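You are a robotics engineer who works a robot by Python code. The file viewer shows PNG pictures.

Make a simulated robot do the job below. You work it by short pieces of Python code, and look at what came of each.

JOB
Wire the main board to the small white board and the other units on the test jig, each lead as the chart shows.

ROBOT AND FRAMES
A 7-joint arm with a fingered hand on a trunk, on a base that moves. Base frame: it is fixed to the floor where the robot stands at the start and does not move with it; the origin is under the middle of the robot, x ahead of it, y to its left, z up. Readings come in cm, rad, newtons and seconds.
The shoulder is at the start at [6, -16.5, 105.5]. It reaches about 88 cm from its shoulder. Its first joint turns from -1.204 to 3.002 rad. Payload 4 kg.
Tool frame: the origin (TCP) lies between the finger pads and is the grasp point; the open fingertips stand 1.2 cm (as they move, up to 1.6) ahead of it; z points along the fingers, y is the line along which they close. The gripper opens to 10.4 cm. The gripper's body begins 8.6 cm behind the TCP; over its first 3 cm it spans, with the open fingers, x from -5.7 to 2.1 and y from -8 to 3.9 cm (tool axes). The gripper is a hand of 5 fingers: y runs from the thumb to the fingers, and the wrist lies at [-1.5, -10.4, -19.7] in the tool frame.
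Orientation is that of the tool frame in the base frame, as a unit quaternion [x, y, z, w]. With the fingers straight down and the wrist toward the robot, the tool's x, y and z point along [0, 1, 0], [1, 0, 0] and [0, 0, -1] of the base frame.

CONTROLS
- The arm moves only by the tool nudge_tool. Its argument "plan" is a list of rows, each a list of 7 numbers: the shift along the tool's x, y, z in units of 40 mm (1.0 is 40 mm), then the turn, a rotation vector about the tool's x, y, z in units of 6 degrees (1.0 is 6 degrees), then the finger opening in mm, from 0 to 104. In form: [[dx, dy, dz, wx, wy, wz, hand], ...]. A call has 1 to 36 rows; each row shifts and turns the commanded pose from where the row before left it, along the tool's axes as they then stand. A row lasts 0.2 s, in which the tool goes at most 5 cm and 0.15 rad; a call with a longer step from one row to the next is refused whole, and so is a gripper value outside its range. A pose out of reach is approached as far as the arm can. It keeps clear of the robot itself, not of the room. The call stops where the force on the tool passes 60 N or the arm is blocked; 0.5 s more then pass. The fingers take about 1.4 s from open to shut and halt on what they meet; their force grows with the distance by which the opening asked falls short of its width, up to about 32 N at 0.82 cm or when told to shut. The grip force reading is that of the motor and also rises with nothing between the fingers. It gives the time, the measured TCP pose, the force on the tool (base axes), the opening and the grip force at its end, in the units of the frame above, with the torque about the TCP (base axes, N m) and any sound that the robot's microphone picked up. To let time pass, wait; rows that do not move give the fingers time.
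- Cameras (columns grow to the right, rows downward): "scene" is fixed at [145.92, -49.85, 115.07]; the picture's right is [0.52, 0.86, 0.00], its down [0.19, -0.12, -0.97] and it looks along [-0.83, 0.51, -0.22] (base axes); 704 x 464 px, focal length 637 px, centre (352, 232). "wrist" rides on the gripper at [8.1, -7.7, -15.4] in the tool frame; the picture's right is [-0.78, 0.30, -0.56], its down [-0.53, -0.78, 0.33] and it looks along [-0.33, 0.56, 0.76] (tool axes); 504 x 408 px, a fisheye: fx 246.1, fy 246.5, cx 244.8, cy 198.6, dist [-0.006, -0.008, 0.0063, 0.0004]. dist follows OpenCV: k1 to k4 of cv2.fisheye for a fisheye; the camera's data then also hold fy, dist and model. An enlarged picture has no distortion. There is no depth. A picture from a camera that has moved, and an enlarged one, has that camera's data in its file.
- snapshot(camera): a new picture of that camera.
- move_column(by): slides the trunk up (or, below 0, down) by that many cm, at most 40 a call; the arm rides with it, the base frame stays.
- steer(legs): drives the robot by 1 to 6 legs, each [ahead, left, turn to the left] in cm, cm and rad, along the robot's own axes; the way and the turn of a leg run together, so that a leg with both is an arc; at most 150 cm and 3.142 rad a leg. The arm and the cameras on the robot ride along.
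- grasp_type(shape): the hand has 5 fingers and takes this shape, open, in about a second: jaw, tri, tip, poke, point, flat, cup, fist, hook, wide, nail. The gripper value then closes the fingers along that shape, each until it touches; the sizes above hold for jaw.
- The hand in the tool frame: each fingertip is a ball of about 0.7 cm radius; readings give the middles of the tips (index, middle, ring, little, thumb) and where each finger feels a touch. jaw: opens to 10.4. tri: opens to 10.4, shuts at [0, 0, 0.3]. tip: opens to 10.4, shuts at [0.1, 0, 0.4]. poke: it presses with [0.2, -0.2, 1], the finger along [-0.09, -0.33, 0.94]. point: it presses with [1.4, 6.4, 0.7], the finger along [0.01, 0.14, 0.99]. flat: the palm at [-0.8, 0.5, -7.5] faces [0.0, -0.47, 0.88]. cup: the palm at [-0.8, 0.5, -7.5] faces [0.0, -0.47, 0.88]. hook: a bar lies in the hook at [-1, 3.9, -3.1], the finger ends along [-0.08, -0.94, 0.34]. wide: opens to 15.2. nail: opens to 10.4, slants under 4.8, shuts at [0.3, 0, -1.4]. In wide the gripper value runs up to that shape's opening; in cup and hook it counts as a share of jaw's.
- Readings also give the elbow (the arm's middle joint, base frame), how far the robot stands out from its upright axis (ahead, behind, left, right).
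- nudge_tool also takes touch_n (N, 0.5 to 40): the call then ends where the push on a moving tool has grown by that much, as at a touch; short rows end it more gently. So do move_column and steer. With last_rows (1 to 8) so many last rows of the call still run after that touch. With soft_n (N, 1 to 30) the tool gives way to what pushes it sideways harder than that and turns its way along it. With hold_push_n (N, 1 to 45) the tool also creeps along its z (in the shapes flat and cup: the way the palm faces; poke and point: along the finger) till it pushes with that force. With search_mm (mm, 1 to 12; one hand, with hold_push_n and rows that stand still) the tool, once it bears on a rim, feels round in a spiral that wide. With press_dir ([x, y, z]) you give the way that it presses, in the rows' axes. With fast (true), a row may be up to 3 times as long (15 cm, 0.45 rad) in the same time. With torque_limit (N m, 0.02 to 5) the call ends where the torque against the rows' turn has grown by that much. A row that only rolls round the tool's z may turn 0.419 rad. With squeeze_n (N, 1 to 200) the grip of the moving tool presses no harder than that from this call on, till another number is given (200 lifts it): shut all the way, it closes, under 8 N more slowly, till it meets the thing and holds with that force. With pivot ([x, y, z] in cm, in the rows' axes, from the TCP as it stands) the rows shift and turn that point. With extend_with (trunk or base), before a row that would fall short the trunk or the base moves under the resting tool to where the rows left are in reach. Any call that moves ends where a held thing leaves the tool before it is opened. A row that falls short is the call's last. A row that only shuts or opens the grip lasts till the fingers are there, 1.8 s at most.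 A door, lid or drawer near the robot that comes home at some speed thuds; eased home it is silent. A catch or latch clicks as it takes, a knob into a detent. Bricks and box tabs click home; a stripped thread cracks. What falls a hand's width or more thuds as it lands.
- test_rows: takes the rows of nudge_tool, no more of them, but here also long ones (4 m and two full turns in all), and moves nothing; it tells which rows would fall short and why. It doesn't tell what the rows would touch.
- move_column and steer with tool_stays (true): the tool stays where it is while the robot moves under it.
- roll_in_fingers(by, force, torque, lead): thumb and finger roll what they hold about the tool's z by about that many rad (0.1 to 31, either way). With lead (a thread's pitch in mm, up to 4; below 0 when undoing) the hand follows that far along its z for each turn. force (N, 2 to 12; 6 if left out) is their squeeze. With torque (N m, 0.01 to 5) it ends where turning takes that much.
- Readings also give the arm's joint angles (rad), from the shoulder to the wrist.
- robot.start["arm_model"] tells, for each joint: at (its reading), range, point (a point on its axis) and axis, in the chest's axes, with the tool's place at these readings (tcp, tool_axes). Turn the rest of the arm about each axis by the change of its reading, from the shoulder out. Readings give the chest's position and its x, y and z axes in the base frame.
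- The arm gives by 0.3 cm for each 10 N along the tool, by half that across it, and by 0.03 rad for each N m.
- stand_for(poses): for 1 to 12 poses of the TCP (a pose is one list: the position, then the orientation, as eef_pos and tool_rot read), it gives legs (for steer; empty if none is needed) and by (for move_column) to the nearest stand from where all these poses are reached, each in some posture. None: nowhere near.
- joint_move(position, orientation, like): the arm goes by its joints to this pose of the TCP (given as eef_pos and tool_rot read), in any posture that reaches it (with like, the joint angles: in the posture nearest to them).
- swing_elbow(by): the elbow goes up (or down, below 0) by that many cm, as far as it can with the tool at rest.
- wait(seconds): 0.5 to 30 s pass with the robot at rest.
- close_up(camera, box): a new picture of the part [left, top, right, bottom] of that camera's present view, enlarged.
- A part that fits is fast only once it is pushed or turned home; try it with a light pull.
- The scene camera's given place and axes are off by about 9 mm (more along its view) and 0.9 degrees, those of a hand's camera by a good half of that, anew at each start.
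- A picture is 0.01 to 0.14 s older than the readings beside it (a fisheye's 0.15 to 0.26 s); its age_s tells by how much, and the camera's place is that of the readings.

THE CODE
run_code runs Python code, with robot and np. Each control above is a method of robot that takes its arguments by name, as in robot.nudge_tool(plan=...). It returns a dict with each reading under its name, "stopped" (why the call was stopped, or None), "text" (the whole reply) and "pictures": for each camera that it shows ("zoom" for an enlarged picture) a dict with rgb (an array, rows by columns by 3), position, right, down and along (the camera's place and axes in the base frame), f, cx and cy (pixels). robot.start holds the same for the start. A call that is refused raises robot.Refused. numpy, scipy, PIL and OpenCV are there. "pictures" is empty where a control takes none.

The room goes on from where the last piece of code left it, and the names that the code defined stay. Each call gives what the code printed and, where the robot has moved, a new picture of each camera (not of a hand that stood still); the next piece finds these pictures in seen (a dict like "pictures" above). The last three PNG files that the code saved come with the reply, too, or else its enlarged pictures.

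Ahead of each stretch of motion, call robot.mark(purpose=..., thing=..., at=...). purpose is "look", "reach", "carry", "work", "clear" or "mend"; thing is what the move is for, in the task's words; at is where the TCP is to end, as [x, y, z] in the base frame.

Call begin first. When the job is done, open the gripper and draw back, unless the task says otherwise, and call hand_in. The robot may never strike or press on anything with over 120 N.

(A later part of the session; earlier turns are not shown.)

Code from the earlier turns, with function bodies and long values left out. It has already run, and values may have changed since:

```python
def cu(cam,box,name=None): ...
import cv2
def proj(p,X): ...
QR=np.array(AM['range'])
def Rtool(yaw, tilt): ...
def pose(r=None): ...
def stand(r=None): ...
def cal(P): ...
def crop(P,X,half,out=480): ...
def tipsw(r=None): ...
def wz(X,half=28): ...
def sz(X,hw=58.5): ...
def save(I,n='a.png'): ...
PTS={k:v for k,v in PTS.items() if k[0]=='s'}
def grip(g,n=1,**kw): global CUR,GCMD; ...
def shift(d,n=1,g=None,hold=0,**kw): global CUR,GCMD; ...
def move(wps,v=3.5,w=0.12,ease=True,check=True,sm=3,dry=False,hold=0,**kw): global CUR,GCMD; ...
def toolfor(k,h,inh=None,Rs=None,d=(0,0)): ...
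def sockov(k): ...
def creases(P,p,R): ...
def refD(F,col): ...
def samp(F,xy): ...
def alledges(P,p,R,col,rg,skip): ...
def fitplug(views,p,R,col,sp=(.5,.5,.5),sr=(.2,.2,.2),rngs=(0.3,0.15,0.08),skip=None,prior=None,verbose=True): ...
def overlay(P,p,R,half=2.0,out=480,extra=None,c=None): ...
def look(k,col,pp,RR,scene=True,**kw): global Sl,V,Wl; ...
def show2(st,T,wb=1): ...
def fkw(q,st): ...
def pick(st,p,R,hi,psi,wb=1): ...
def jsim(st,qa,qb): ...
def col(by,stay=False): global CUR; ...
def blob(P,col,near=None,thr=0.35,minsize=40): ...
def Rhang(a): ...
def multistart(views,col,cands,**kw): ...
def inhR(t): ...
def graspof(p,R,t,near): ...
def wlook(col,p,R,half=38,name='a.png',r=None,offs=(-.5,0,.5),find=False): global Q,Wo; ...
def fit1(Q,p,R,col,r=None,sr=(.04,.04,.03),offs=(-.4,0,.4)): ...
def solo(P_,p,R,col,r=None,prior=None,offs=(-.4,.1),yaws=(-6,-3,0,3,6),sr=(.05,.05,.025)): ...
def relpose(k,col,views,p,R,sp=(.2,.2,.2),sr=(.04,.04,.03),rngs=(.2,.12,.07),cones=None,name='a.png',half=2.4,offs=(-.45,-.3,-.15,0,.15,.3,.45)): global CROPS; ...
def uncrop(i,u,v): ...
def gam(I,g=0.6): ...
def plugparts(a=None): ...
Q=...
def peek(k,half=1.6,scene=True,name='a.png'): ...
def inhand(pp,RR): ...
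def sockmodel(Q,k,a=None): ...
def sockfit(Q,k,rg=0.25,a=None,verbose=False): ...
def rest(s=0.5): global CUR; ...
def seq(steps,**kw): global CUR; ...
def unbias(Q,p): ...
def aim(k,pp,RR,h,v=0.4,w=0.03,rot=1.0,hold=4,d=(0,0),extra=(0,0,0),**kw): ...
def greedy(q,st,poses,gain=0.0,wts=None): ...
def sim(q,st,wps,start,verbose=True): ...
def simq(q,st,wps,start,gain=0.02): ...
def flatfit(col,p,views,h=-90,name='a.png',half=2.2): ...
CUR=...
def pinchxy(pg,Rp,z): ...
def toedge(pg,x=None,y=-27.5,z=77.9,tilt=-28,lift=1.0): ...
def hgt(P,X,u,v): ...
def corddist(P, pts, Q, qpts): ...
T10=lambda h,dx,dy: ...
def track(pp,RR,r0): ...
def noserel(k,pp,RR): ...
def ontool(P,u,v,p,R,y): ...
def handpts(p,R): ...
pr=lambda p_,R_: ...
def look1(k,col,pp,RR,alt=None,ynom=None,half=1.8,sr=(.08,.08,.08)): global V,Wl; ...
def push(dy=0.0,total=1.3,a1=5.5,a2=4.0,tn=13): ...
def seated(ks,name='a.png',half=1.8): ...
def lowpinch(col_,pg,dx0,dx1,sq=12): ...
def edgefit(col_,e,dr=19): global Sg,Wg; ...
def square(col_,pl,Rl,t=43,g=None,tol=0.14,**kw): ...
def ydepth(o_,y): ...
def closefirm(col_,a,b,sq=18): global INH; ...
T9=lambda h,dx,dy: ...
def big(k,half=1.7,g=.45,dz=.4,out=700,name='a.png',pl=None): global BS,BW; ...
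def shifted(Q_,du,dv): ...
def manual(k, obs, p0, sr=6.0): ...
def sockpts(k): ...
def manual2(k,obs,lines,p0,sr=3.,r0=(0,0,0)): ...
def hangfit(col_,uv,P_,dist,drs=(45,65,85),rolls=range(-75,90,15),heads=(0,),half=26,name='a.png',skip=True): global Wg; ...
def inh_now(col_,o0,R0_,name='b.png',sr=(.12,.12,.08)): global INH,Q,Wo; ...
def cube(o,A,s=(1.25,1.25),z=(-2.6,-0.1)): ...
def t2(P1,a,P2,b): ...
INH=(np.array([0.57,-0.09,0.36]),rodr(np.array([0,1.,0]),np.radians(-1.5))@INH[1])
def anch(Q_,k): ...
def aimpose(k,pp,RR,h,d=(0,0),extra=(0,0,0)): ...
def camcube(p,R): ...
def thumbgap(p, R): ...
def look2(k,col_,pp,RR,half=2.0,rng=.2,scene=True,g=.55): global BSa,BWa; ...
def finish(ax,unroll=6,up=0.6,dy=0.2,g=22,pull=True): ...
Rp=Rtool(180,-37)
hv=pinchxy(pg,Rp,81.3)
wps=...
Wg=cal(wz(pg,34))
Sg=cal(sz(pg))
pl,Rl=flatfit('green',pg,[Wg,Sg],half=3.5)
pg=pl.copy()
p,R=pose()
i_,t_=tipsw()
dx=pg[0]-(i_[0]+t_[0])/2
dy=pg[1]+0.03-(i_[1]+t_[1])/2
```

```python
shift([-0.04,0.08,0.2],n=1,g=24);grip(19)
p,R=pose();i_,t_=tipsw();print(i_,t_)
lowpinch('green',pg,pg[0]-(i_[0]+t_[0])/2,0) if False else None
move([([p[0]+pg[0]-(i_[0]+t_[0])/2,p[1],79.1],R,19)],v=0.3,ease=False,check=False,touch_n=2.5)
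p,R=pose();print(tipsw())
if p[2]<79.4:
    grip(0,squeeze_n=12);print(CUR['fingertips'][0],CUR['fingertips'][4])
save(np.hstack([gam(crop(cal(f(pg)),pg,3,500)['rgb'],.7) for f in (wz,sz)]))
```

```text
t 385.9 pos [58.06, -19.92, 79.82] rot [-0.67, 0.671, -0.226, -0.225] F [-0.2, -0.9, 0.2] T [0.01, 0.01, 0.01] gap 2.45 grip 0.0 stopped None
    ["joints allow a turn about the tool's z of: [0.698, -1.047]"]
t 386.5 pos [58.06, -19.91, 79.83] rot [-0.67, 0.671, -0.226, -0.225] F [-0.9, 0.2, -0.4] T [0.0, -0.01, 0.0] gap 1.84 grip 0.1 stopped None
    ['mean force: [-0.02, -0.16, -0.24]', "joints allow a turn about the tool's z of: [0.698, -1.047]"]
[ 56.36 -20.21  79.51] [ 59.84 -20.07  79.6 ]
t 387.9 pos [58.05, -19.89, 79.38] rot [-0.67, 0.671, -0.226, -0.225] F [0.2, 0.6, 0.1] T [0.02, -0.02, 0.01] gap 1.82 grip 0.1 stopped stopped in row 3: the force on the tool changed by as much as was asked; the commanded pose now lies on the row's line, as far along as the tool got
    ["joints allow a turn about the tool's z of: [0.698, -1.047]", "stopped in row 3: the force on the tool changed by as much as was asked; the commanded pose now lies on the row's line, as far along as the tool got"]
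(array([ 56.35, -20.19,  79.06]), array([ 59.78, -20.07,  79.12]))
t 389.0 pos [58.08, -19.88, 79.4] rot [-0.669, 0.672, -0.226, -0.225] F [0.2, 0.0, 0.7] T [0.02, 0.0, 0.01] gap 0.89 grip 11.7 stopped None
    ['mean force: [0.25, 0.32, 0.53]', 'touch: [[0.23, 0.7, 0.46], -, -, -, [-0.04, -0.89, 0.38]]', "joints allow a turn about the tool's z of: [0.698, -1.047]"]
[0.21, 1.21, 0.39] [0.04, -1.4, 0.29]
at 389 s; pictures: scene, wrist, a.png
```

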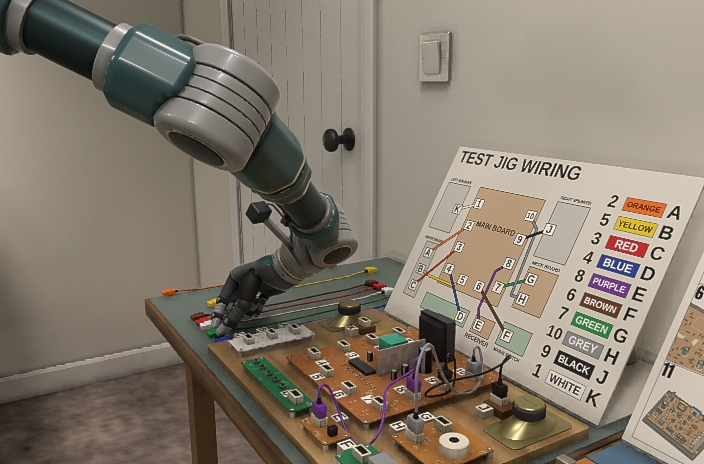

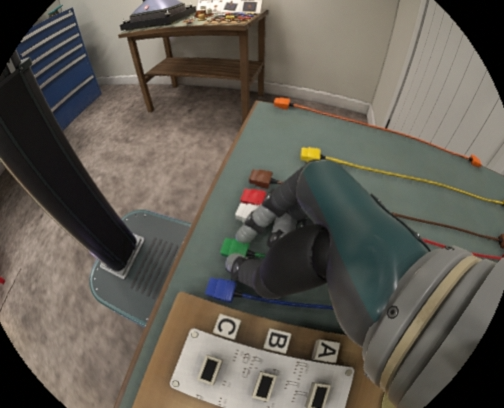

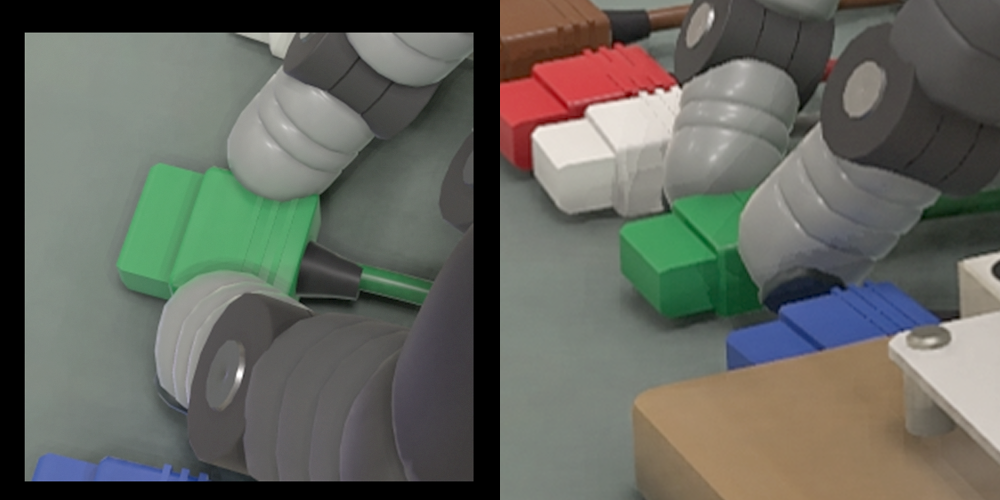

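```python
robot.mark(purpose='carry',thing='green lead, front plug to the table edge for a square grip',at=[58.1,-27.2,78.8])
grip(0,squeeze_n=8)
e,Re_=toedge(pg)
print(CUR['fingertips'][0],CUR['fingertips'][4])
save(np.hstack([gam(crop(cal(f(e)),e,3,500)['rgb'],.7) for f in (wz,sz)]))
```

```text
t 389.7 pos [58.05, -19.88, 79.41] rot [-0.67, 0.671, -0.226, -0.225] F [-0.1, -0.3, 0.7] T [0.0, 0.01, -0.01] gap 0.81 grip 8.3 stopped None
    ['mean force: [0.63, -0.1, 1.08]', 'touch: [[0.0, 0.74, 0.53], -, -, -, [-0.03, -0.86, 0.41]]', "joints allow a turn about the tool's z of: [0.698, -1.047]"]
t 391.8 pos [58.05, -27.18, 78.85] rot [0.686, -0.686, 0.17, 0.171] F [0.1, 0.1, -0.3] T [-0.02, -0.02, 0.02] gap 0.87 grip 8.4 stopped None
    ['mean force: [-0.01, -0.01, 0.24]', 'touch: [[-0.05, 0.71, 0.5], -, -, -, [-0.01, -0.88, 0.56]]', "joints allow a turn about the tool's z of: [0.524, -5.411]"]
[0.18, 1.22, 0.46] [0.04, -1.4, 0.29]
at 392 s; pictures: scene, wrist, a.png
```

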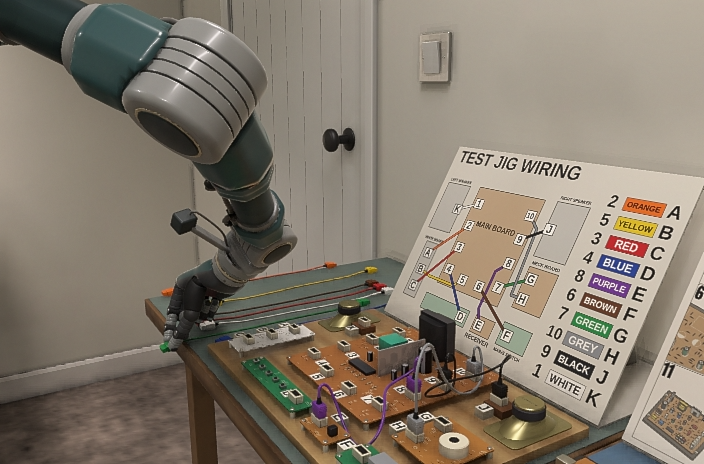

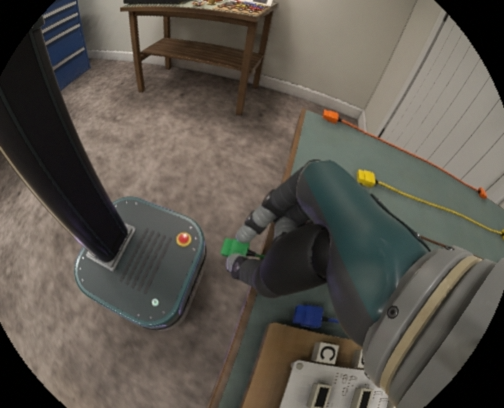

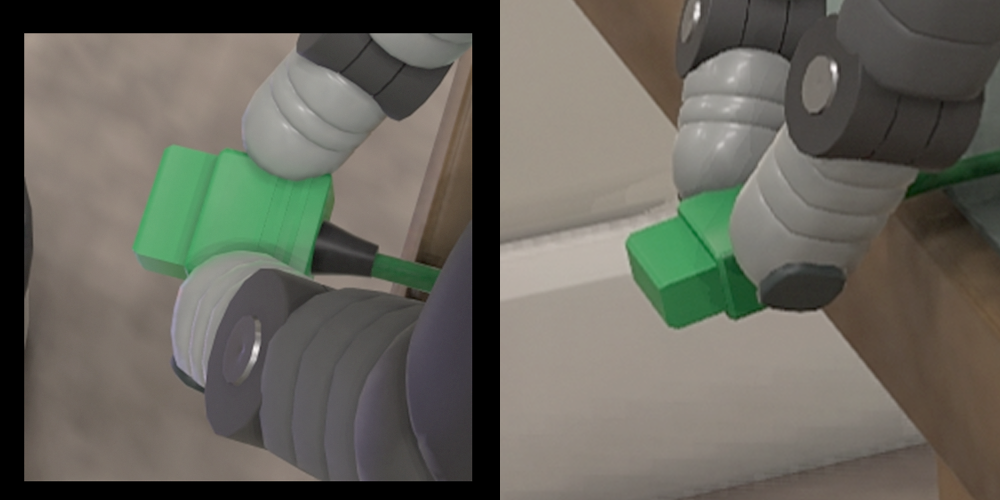

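```python
robot.mark(purpose='reach',thing='green lead, front plug (square grip)',at=[58.1,-27.4,77.8])
grip(26);rest()
pl,Rl=edgefit('green',e+[0,0,-.45])
gp,gR,_=graspof(pl,Rl,43,pose()[1]);print(gp);handpts(gp,gR)
```

```text
t 393.3 pos [58.05, -27.18, 78.86] rot [0.687, -0.686, 0.17, 0.172] F [0.0, 0.7, -0.2] T [-0.02, 0.02, -0.01] gap 2.86 grip 0.1 stopped None
    ['mean force: [-0.11, -0.03, -0.03]', "joints allow a turn about the tool's z of: [0.524, -5.411]"]
t 393.9 pos [58.05, -27.18, 78.86] rot [0.687, -0.686, 0.17, 0.172] F [0.5, 0.1, 0.3] T [-0.03, 0.02, -0.03] gap 2.86 grip 0.1 stopped None
    ['mean force: [-0.2, 0.06, -0.01]']
best inliers 138
[ 57.83 -27.41  77.43] droop 15.6 head 1.7 roll -2.7
[ 57.81 -27.21  77.62]
  ringlow   [ 56.7 -23.   78.3]
  ringlow2  [ 54.9 -22.7  78.4]
  litlow    [ 56.6 -21.3  78. ]
  litlow2   [ 54.9 -20.8  78.1]
  litback   [ 55.1 -19.8  78.8]
  litmcp    [ 54.7 -18.3  81.6]
  midlow    [ 55.  -24.4  79.5]
  idxpip    [ 54.  -26.   80.5]
  thumbbase [ 63.1 -25.3  84.5]
  cam       [ 66.3 -25.8  94.6]
  wrist     [ 68.6 -15.3  93.1]
  thumbip   [ 60.5 -27.   79.4]
  thumbmcp  [ 62.3 -26.   81.7]
at 394 s; pictures: scene, wrist, a.png
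```

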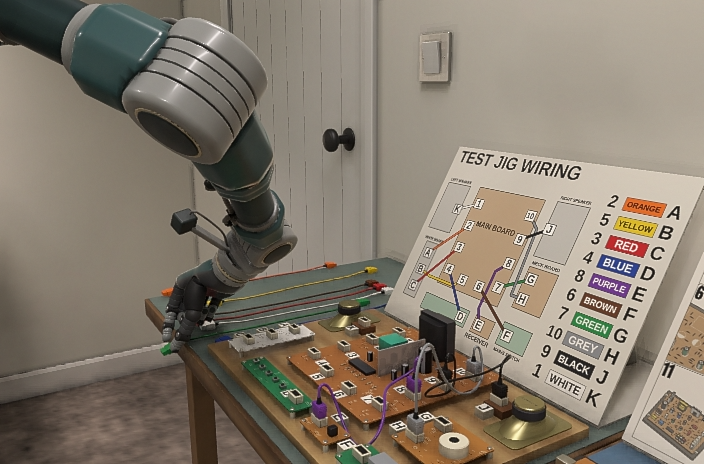

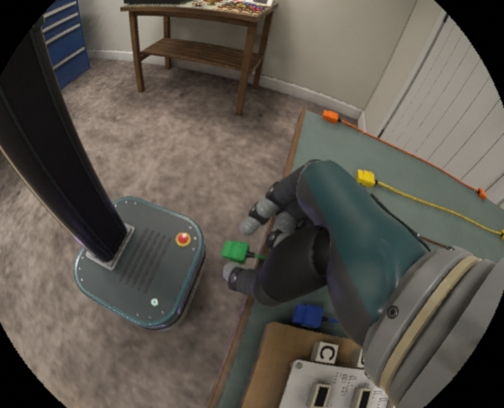

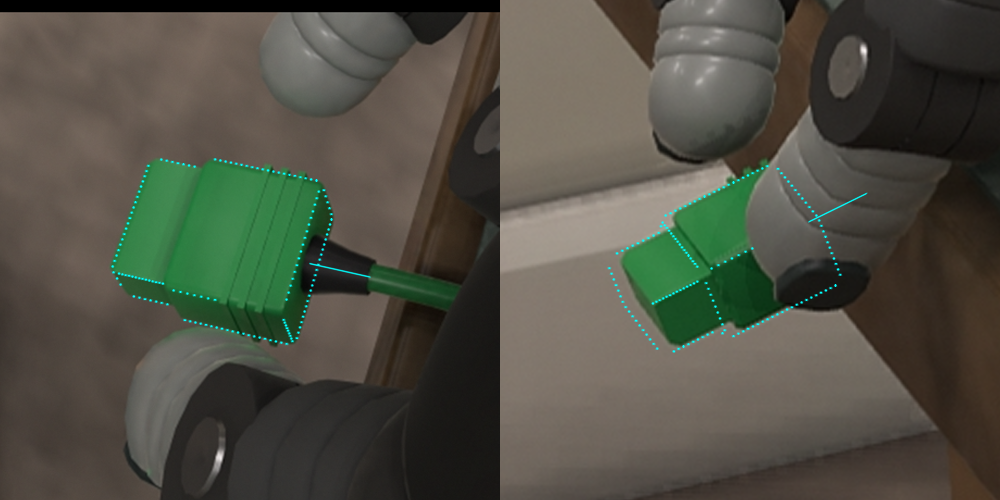

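```python
a,b,o_=square('green',pl,Rl,t=45.5,touch_n=3)
```

```text
t 395.4 pos [57.92, -27.32, 77.59] rot [0.697, -0.672, 0.164, 0.189] F [0.6, 0.2, -0.3] T [-0.01, 0.0, 0.03] gap 2.86 grip 0.0 stopped None
    ['mean force: [-0.06, 0.41, -0.09]', "joints allow a turn about the tool's z of: [0.524, -5.411]"]
best inliers 97
[ 57.95 -27.25  77.51] droop 14.5 head 2.3 roll -1.2 in tool [-0.07 -0.22  0.11] axes x [-0.   -1.   -0.03] z [ 0.73 -0.02  0.69]
at 395 s; pictures: scene, wrist, b.png
```

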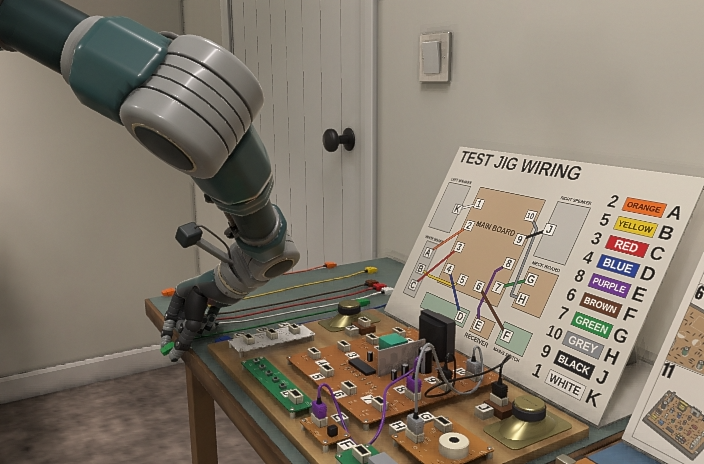

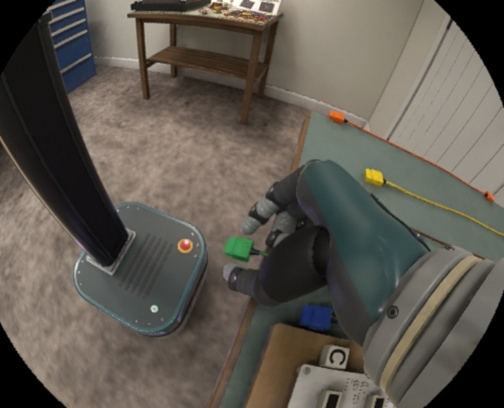

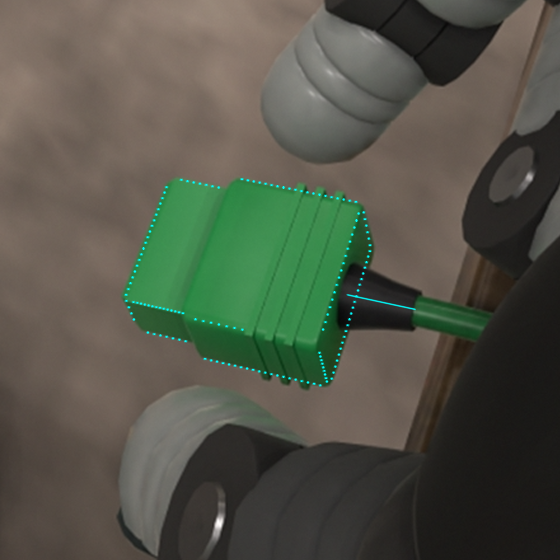

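```python
p,R=pose();shift(R@np.array([-0.17,-0.16,-0.1]),n=1,hold=1)
a,b=closefirm('green',a,b,13)
```

```text
t 396.0 pos [58.06, -27.12, 77.66] rot [0.697, -0.672, 0.164, 0.189] F [0.5, 0.5, 0.5] T [0.0, -0.01, 0.02] gap 2.86 grip 0.0 stopped None
    ["joints allow a turn about the tool's z of: [0.524, -5.411]"]
t 397.5 pos [58.03, -27.13, 77.66] rot [0.697, -0.672, 0.164, 0.189] F [0.2, -0.7, 0.5] T [0.01, -0.01, 0.0] gap 1.24 grip 7.1 stopped None
    ['mean force: [0.09, 0.0, -0.01]', 'touch: [[0.04, 0.83, 0.48], -, -, -, [0.04, -0.74, 0.23]]', "joints allow a turn about the tool's z of: [0.524, -5.411]"]
t 398.4 pos [58.04, -27.13, 77.66] rot [0.697, -0.672, 0.164, 0.189] F [-0.4, 0.5, 0.0] T [-0.03, -0.02, -0.02] gap 1.05 grip 12.8 stopped None
    ['mean force: [-0.2, 0.03, 0.39]', 'touch: [[0.18, 0.81, 0.46], -, -, -, [-0.03, -0.78, 0.29]]', "joints allow a turn about the tool's z of: [0.524, -5.411]"]
tips [0.18 1.16 0.4 ] [-0.02 -1.36  0.36]
best inliers 79
[ 58.17 -27.35  77.74] droop 14.4 head 7.5 roll -1.6 in tool [ 0.29 -0.17  0.  ] axes x [-0.08 -0.99 -0.07] z [ 0.73 -0.11  0.68]
at 399 s; pictures: scene, wrist, a.png
```

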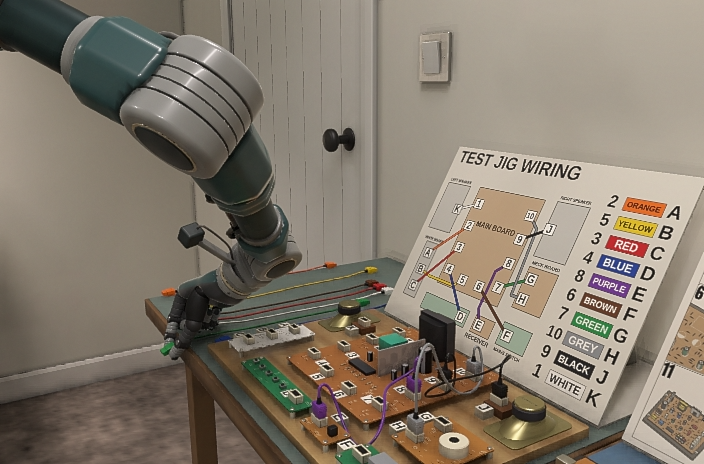

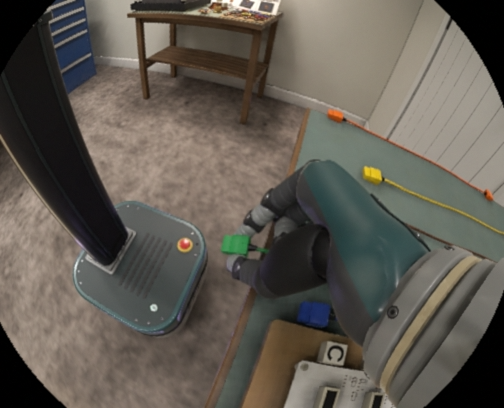

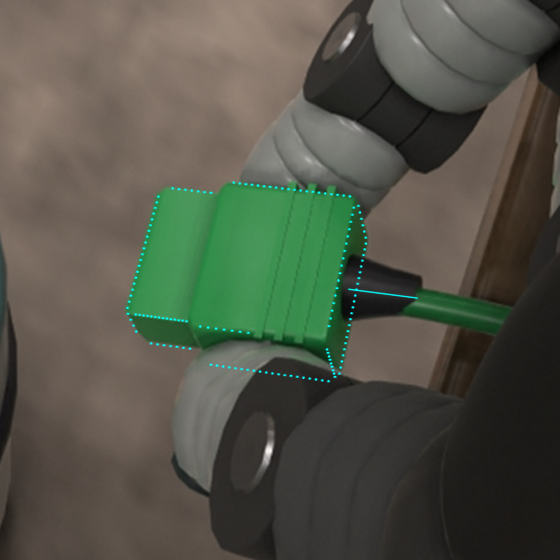

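```python
a,b=inh_now('green',np.array([0.15,-0.05,0.25]),INH[1])
x=58.1
wps=[([x,-26.5,81],Rtool(180,-28),0),([x,-23,90],Rtool(180,-20),0),([x,-15,100],Rtool(180,-12),0),([x,-6,106],Rtool(180,-5),0),([x,-1.5,109],Rtool(180,0),0),([x-.3,-1.8,113],Rtool(180,6),0),([68,-17,116],Rtool(180,22),0),([82,-28,117],Rtool(180,32),0),([89.5,-34,111],Rtool(180,40),0),([89.8,-33,100],Rtool(180,45),0)]
q,m,dq,Q_=simq(CUR['joint angles'],stand(),wps,pose());print(q.round(2),m,dq)
print(np.minimum(Q_-QR[:,0],QR[:,1]-Q_).min(0).round(2))
move(wps,v=3.7,sm=5,dry=True)
cu('scene',[330,260,420,330],'c.png')
```

```text
best inliers 79
in hand [ 0.26 -0.13  0.08] axis [ 0.73 -0.11  0.67] x [-0.1  -0.99 -0.05] tips [0.18 1.16 0.4 ] [-0.02 -1.36  0.36]
[ 1.82  2.42 -2.04  2.1  -0.92  1.07  0.71] 0.13620631573869035 0.16088929255569573
[1.14 0.14 0.53 0.19 1.67 0.75 0.67]
ok 33
at 399 s; pictures: scene, wrist, b.png, c.png
```

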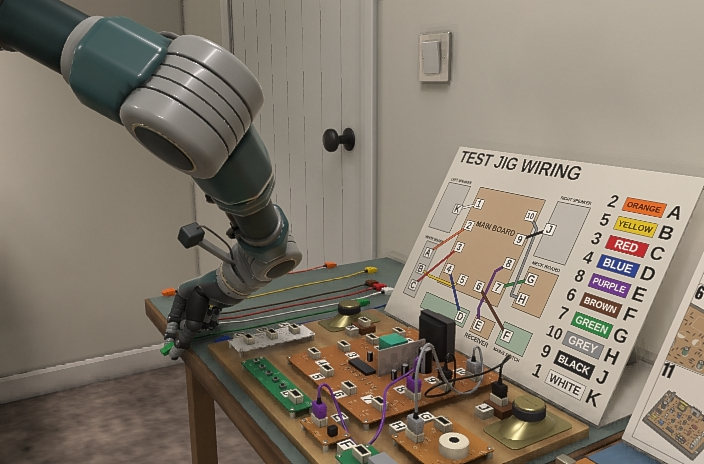

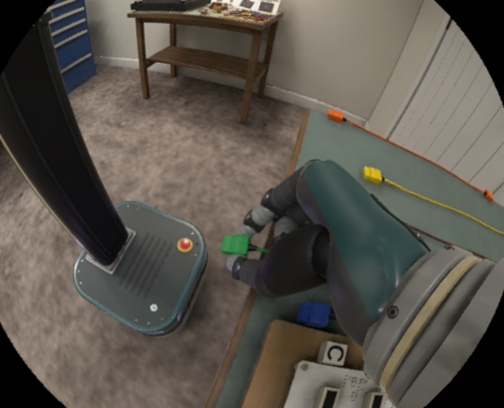

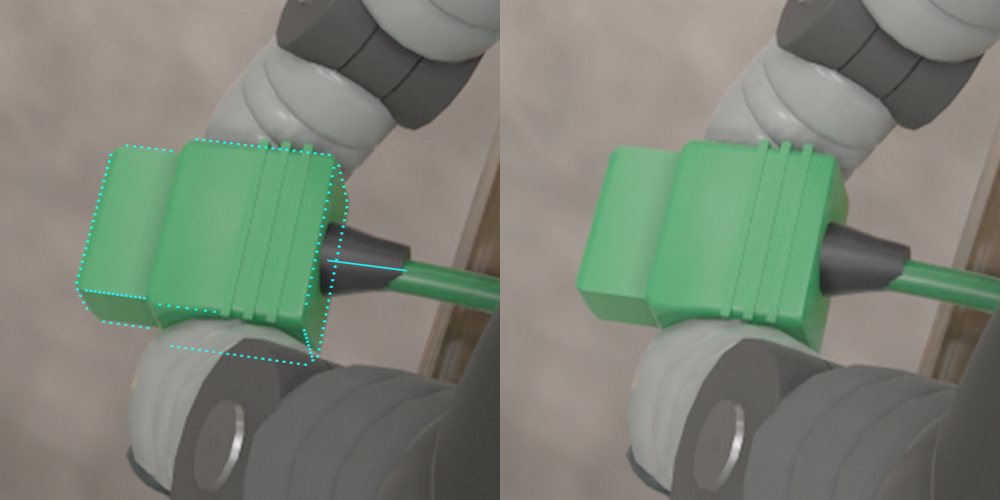

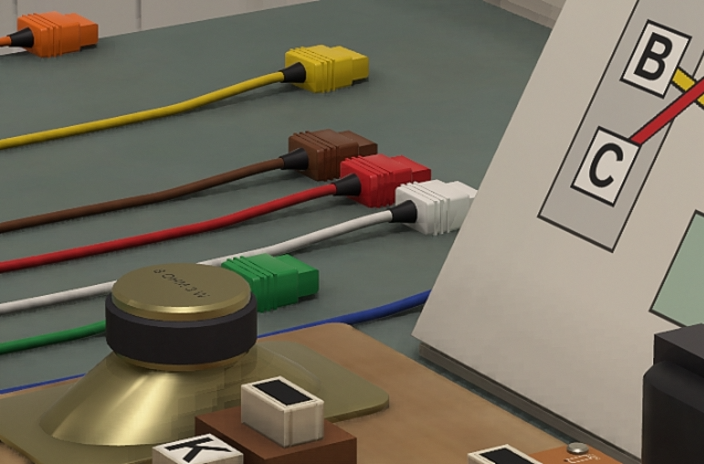

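```python
Sg=cal(sz(a));i_,t_=tipsw()
def tipov(Q_,I):
    for X in (i_,t_):
        c=proj(Q_,X)[0];d=(X-Q_['position'])@Q_['along'];cv2.circle(I,(int(c[0]),int(c[1])),int(0.7*Q_['f']/d),(255,0,0),1)
save(np.hstack([gam(overlay(Sg,a,b,2.2,600,tipov),.6),gam(overlay(Q,a,b,2.2,600,tipov),.6)]))
print(a,i_,t_)
```

```text
[ 58.12 -27.36  77.65] [ 56.88 -27.51  77.45] [ 59.39 -27.25  77.28]
at 399 s; pictures: a.png
```

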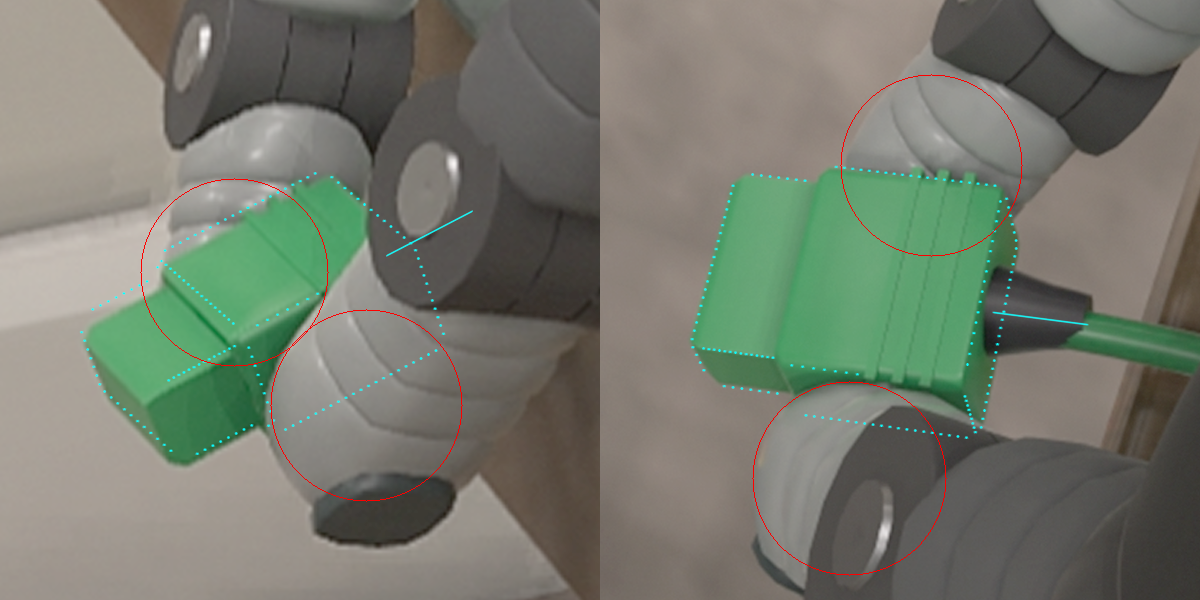

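```python
INH=(np.array([0.2,-0.07,0.18]),INH[1])
robot.mark(purpose='carry',thing='green lead, first plug to socket 7',at=[92.3,-13.6,82.7])
wps[-2]=([89.5,-33,111],Rtool(180,40),0);wps[-1]=([89.8,-32,101],Rtool(180,45),0)
move(wps,v=3.7,sm=5);print(CUR['joint angles'],CUR['fingertips'][0],CUR['fingertips'][4])
```

```text
t 405.4 pos [89.76, -32.02, 100.93] rot [0.656, -0.652, -0.27, -0.269] F [1.1, 0.1, -0.8] T [-0.03, 0.0, -0.01] gap 1.04 grip 13.2 stopped None
    ['touch: [[0.11, 0.69, 0.44], -, -, -, [-0.04, -0.9, 0.26]]', "joints allow a turn about the tool's z of: [2.443, -1.745]"]
[1.864, 2.396, -2.025, 2.108, -0.951, 1.08, 0.775] [0.04, 1.22, 0.41] [-0.02, -1.36, 0.36]
at 405 s; pictures: scene, wrist
```

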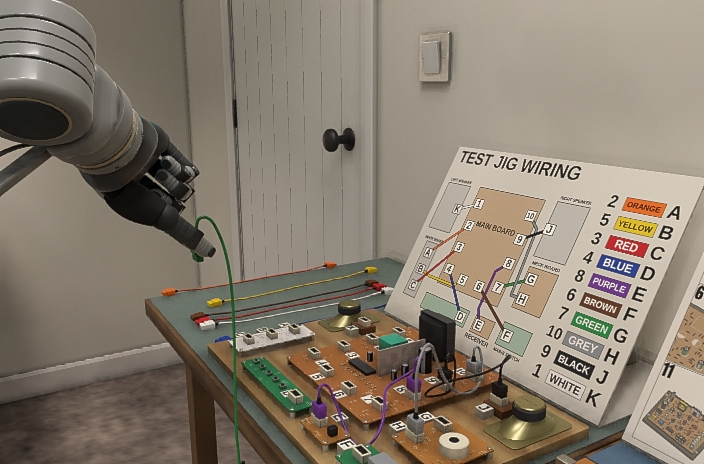

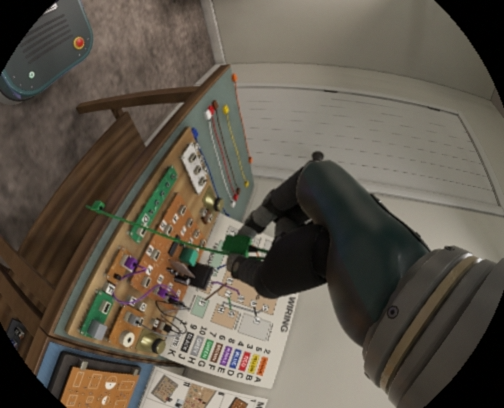

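```python
S=cal(seen['scene']);W=cal(seen['wrist'])
print(corddist(S,[(229,280),(233,320),(235,400),(238,455)],W,[(222,254),(200,249),(160,235),(130,222),(102,211)]).round(1))
a,b=inh_now('green',INH[0],INH[1])
c=PTS['s7'];Z1=cal(wz(c,34));Z2=cal(sz(c));save(np.hstack([crop(Z1,c,7,600)['rgb'],crop(Z2,c,7,600)['rgb']]),'a.png');Z1=crop(Z1,c,7,600);Z2=crop(Z2,c,7,600)
```

```text
[[ 89.6 -29.1  96.8   0.1]
 [ 89.3 -28.8  92.5   0.2]
 [ 88.5 -28.7  83.5   0.2]
 [ 87.9 -28.5  76.8   9.7]]
best inliers 50
in hand [ 0.18 -0.12  0.1 ] axis [ 0.72 -0.04  0.7 ] x [-0.01 -1.   -0.04] tips [0.04 1.22 0.41] [-0.02 -1.36  0.36]
at 410 s; pictures: b.png, a.png
```

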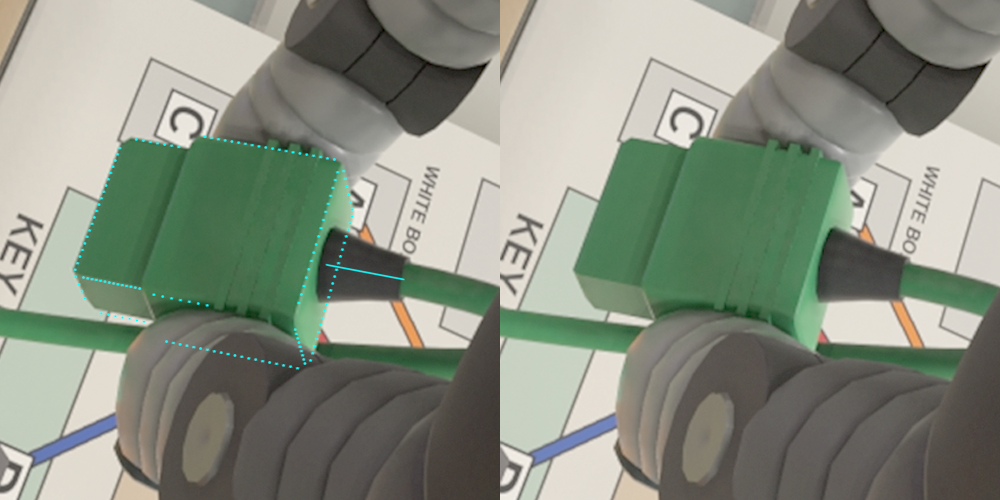

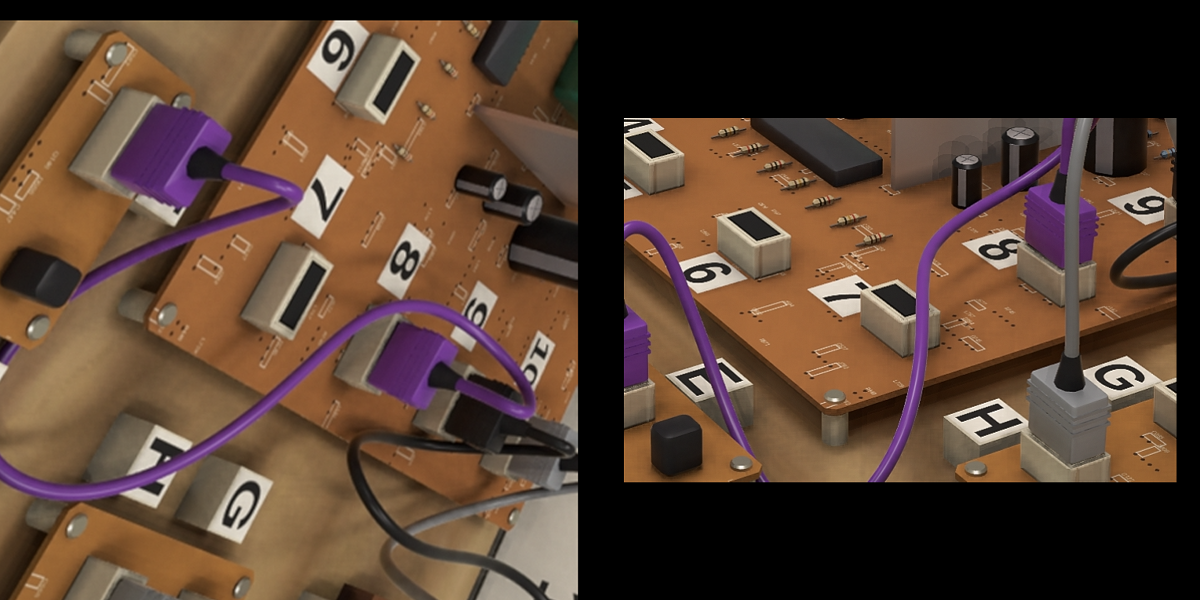

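```python
print(corddist(Z1,[(480,335),(450,312),(410,303),(370,315),(335,340),(290,385),(240,425),(170,468),(100,490)],Z2,[(470,130),(460,158),(420,185),(370,212),(335,240),(322,280),(320,340),(312,400),(295,450),(275,482)]).round(1))
print(corddist(Z1,[(235,172),(280,182),(296,198),(250,213),(170,245)],Z2,[(20,235),(30,229),(50,235),(70,265),(90,320),(115,380),(145,450)]).round(1))
tp,tR=toolfor('7',0.25);print(tp,tR.round(2));handpts(tp,tR)
```

```text
[[ 91.   -8.1  82.6   0.4]
 [ 90.9  -9.2  82.2   0.5]
 [ 91.2 -10.9  82.1   0.2]
 [ 92.  -12.3  82.1   0.4]
 [ 92.8 -13.1  82.1   0.5]
 [ 94.1 -14.1  82.3   0.4]
 [ 95.2 -14.9  82.2   0.6]
 [ 96.4 -15.8  81.9   0.5]
 [ 97.2 -16.6  81.2   0.3]]
[[ 91.1 -18.5  81.5   0.3]
 [ 91.2 -19.1  83.2   0.2]
 [ 91.5 -19.6  84.1   5.6]
 [ 91.9 -19.3  83.    0.6]
 [ 92.9 -19.1  81.6   0.5]]
[ 92.2  -13.46  82.87] [[-0.01 -1.   -0.04]
 [-0.7  -0.02  0.72]
 [-0.72  0.04 -0.7 ]]
  ringlow   [ 91.3 -13.1  87.2]
  ringlow2  [ 89.6 -13.1  87.6]
  litlow    [ 91.4 -12.5  88.8]
  litlow2   [ 89.7 -12.5  89.4]
  litback   [ 90.  -12.9  90.5]
  litmcp    [ 89.6 -15.3  92.6]
  midlow    [ 89.5 -14.6  86.1]
  idxpip    [ 88.4 -15.9  84.9]
  thumbbase [ 97.5 -19.9  86. ]
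  cam       [100.5 -29.9  87.5]
  wrist     [103.5 -26.3  97.3]
  thumbip   [ 94.9 -15.2  83.3]
  thumbmcp  [ 96.7 -17.3  84.7]
at 410 s; pictures: none, as the robot has not moved
```

```python
INH=(np.array([0.12,-0.07,0.2]),INH[1]);tp,tR=toolfor('7',0.25)
wps=[([89.8,-29,96],tR,0),([89.7,-21,91],tR,0),([89.9,-14.6,87],tR,0),(tp+[-2.3,-0.15,0.5],tR,0)]
q,m,dq,Q_=simq(CUR['joint angles'],stand(),wps,pose());print(q.round(2),m,dq)
move(wps,v=2.2,sm=4,hold=2);print(CUR['joint angles'])
big('7',half=4,g=.7,dz=1)
```

```text
[ 2.88  2.08 -3.22  1.42 -0.88  0.85  0.5 ] -0.6569827423123362 0.24828100166321354
t 413.8 pos [89.97, -13.39, 83.47] rot [0.652, -0.65, -0.293, -0.259] F [0.1, 0.0, 0.5] T [-0.04, -0.02, -0.01] gap 1.04 grip 12.9 stopped None
    ['mean force: [-0.23, 0.19, -0.11]', 'touch: [[0.05, 0.7, 0.42], -, -, -, [-0.08, -0.91, 0.22]]', "joints allow a turn about the tool's z of: [2.793, -2.793]"]
[1.354, 1.363, -2.332, 1.435, 0.403, 0.696, -0.318]
at 414 s; pictures: scene, wrist, a.png
```

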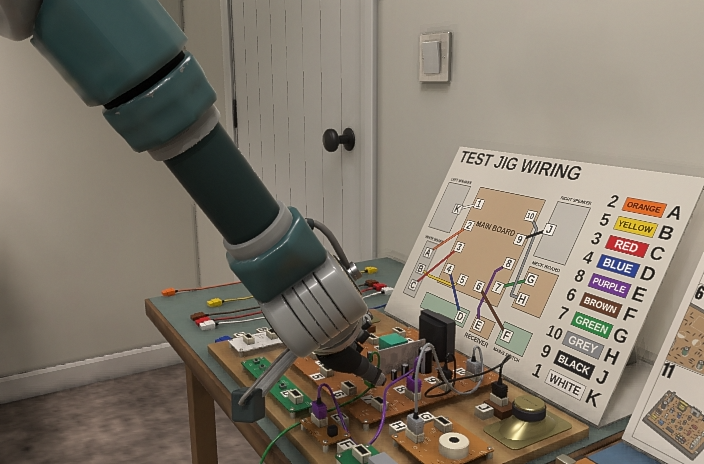

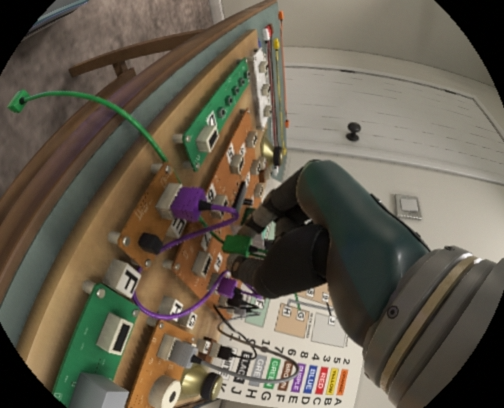

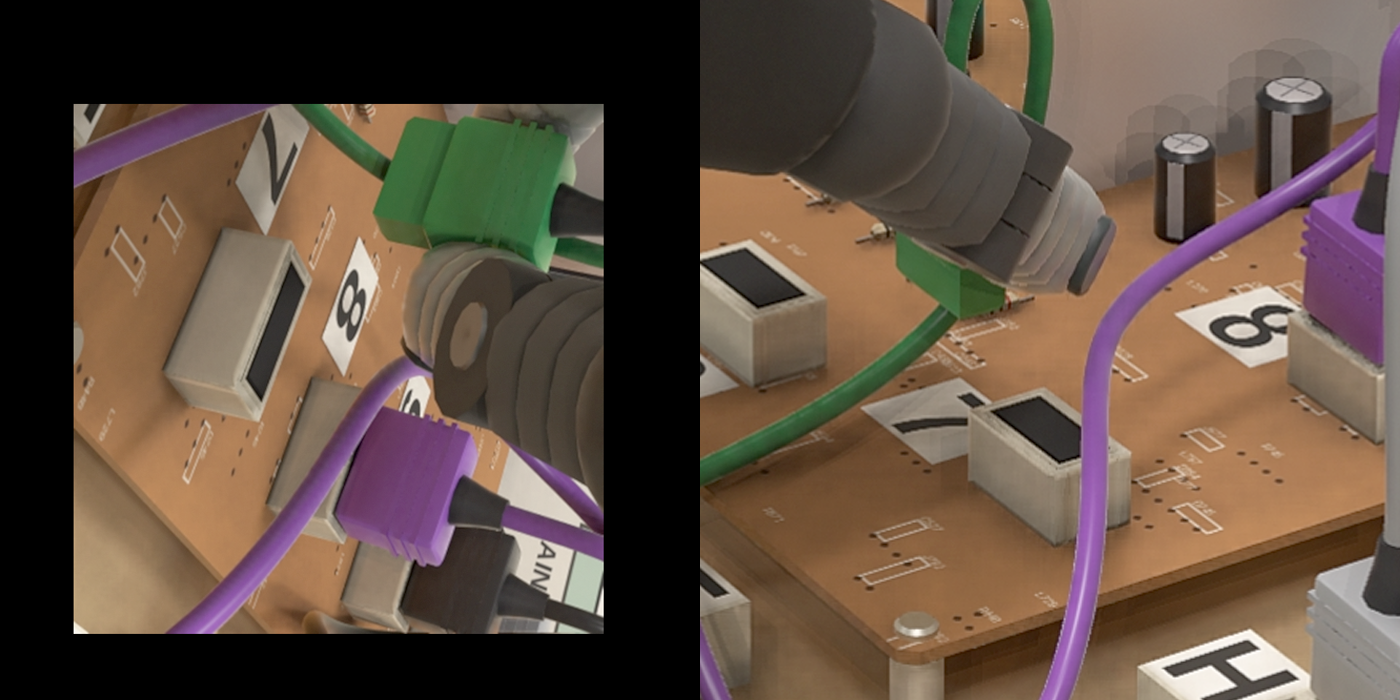

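```python
p,R=pose();pp=p+R@INH[0];RR=R@INH[1]
pp,RR=look2('7','green',pp,RR,half=3.4,rng=.3)
print(inhand(pp,RR))
```

```text
anchor [ 0.07 -0.02] [10 10  0 10 10 10 10]
  anchor [-0.01 -0.01] [10 10  0 10  5  7 10]
best inliers 46
   -0.25 [-2.2   0.07  0.71] [-0.4  0.2 -0.3] [47, 10]
   -0.12 [-2.21  0.08  0.71] [-0.7  0.2 -0.4] [46, 9]
   0 [-2.21  0.09  0.71] [-0.8  0.2 -0.7] [46, 10]
   0.12 [-2.23  0.11  0.7 ] [-1.   0.2 -0.1] [47, 5]
   0.25 [-2.27  0.18  0.66] [-1.6  0.   0.3] [47, 8]
nose [-2.2   0.07  0.71]
(array([ 7.45,  8.28, -9.25]), array([[-0.06,  0.54,  0.84],
       [-1.  ,  0.03, -0.09],
       [-0.07, -0.84,  0.54]]))
at 414 s; pictures: a.png
```

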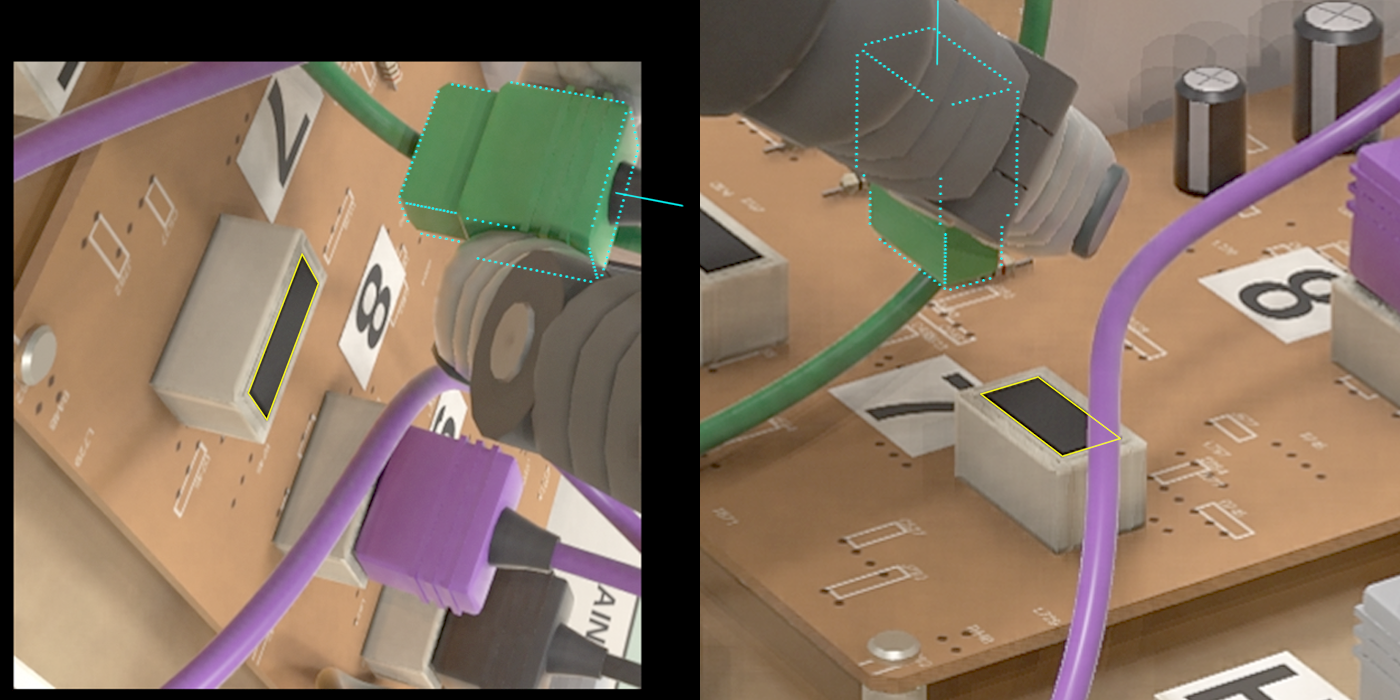

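```python
r0=CUR;p,R=pose()
e1=aimpose('7',pp,RR,0.05,d=(-2.15,0),extra=(0,1,0));e2=aimpose('7',pp,RR,0.25,d=(-1.75,0),extra=(0,1,0));e3=aimpose('7',pp,RR,0.25,d=(-0.03,0),extra=(0,1,0))
move([(*e1,0),(*e2,0),(*e3,0)],v=0.35,w=0.03,ease=False,check=False,hold=3,touch_n=3)
pp,RR=track(pp,RR,r0);print(noserel('7',pp,RR))
pp,RR=look2('7','green',pp,RR,half=2.0,rng=.25)
```

```text
t 417.1 pos [92.14, -13.59, 82.93] rot [0.652, -0.648, -0.299, -0.256] F [-0.4, 1.3, 0.2] T [0.03, 0.0, 0.05] gap 1.04 grip 12.6 stopped None
    ['mean force: [-0.02, 0.14, 0.01]', 'touch: [[0.05, 0.65, 0.41], -, -, -, [-0.02, -0.93, 0.29]]', "joints allow a turn about the tool's z of: [2.967, -2.618]"]
[-0.05 -0.12  0.17]
  anchor [0.07 0.09] [10 10  0 10 10 10 10]
  anchor [-0.01 -0.  ] [10 10  0 10 10  4  6]
best inliers 42
   -0.25 [ 0.05 -0.26  0.32] [-0.3  0.8  0.1] [41, 8]
   -0.12 [-0.07 -0.05  0.24] [-0.6  0.6 -0.1] [42, 21]
   0 [-0.08 -0.04  0.24] [-0.8  0.6 -0.5] [42, 20]
   0.12 [-0.09 -0.03  0.23] [-0.9  0.7 -0.7] [45, 22]
   0.25 [-0.1  -0.02  0.23] [-1.2  0.6 -0.8] [40, 23]
nose [-0.09 -0.03  0.23]
at 417 s; pictures: scene, wrist, a.png
```

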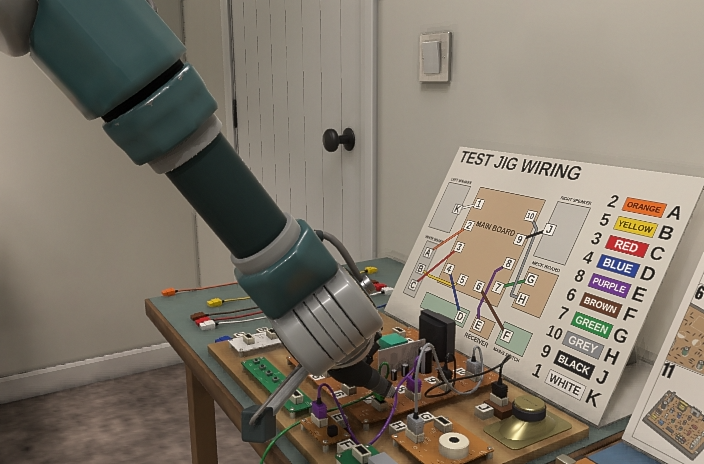

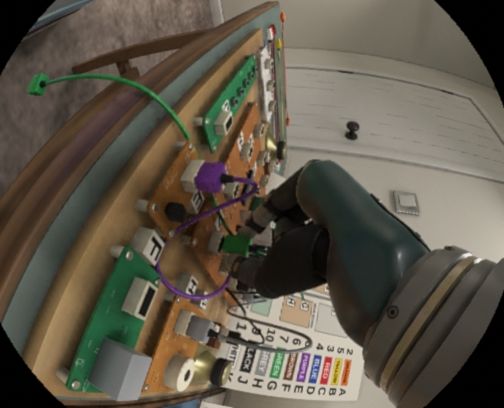

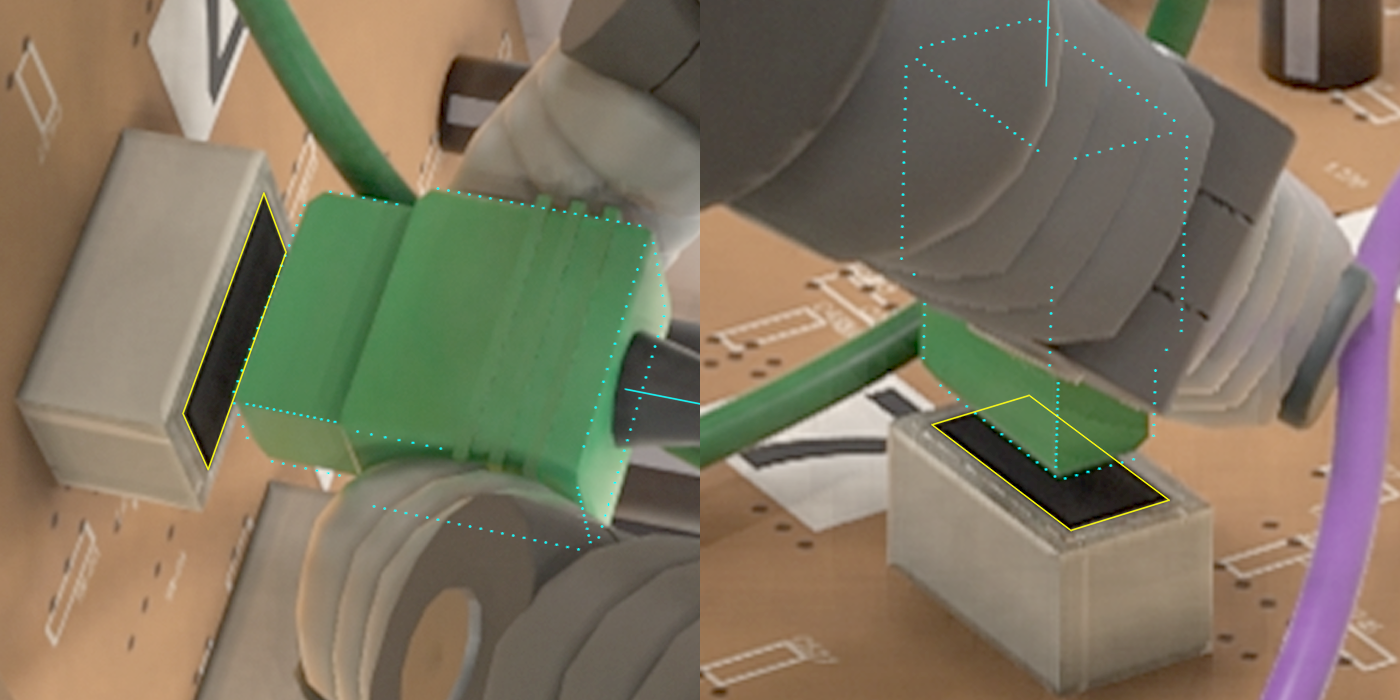

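```python
robot.mark(purpose='work',thing='green lead, first plug into socket 7',at=[92.3,-13.6,81.9])
r0=CUR
seq([([0.06,0.02,-0.08],None,1),([0,0,-0.65],None,5),([0,0,0],None,2)],touch_n=3.5)
if CUR['stopped']:rest()
p1,R1=track(pp,RR,r0);print(noserel('7',p1,R1));big('7',g=.6)
```

```text
t 419.1 pos [92.15, -13.36, 82.54] rot [0.652, -0.648, -0.299, -0.256] F [-1.1, 0.0, 1.8] T [0.04, 0.02, 0.0] gap 1.04 grip 13.1 stopped stopped in row 7: the force on the tool changed by as much as was asked; the commanded pose now lies on the row's line, as far along as the tool got
    ['touch: [[0.18, 0.74, 0.47], -, -, -, [-0.03, -0.83, 0.25]]', "joints allow a turn about the tool's z of: [2.967, -2.618]", "stopped in row 7: the force on the tool changed by as much as was asked; the commanded pose now lies on the row's line, as far along as the tool got"]
t 419.6 pos [92.17, -13.36, 82.54] rot [0.652, -0.648, -0.299, -0.256] F [-0.5, 0.1, 1.6] T [-0.02, -0.03, 0.01] gap 1.04 grip 13.2 stopped None
    ['mean force: [-0.93, 0.35, 1.22]', 'touch: [[0.06, 0.83, 0.38], -, -, -, [0.07, -0.8, 0.3]]']
[-0.06  0.2  -0.16]
at 420 s; pictures: scene, wrist, a.png
```

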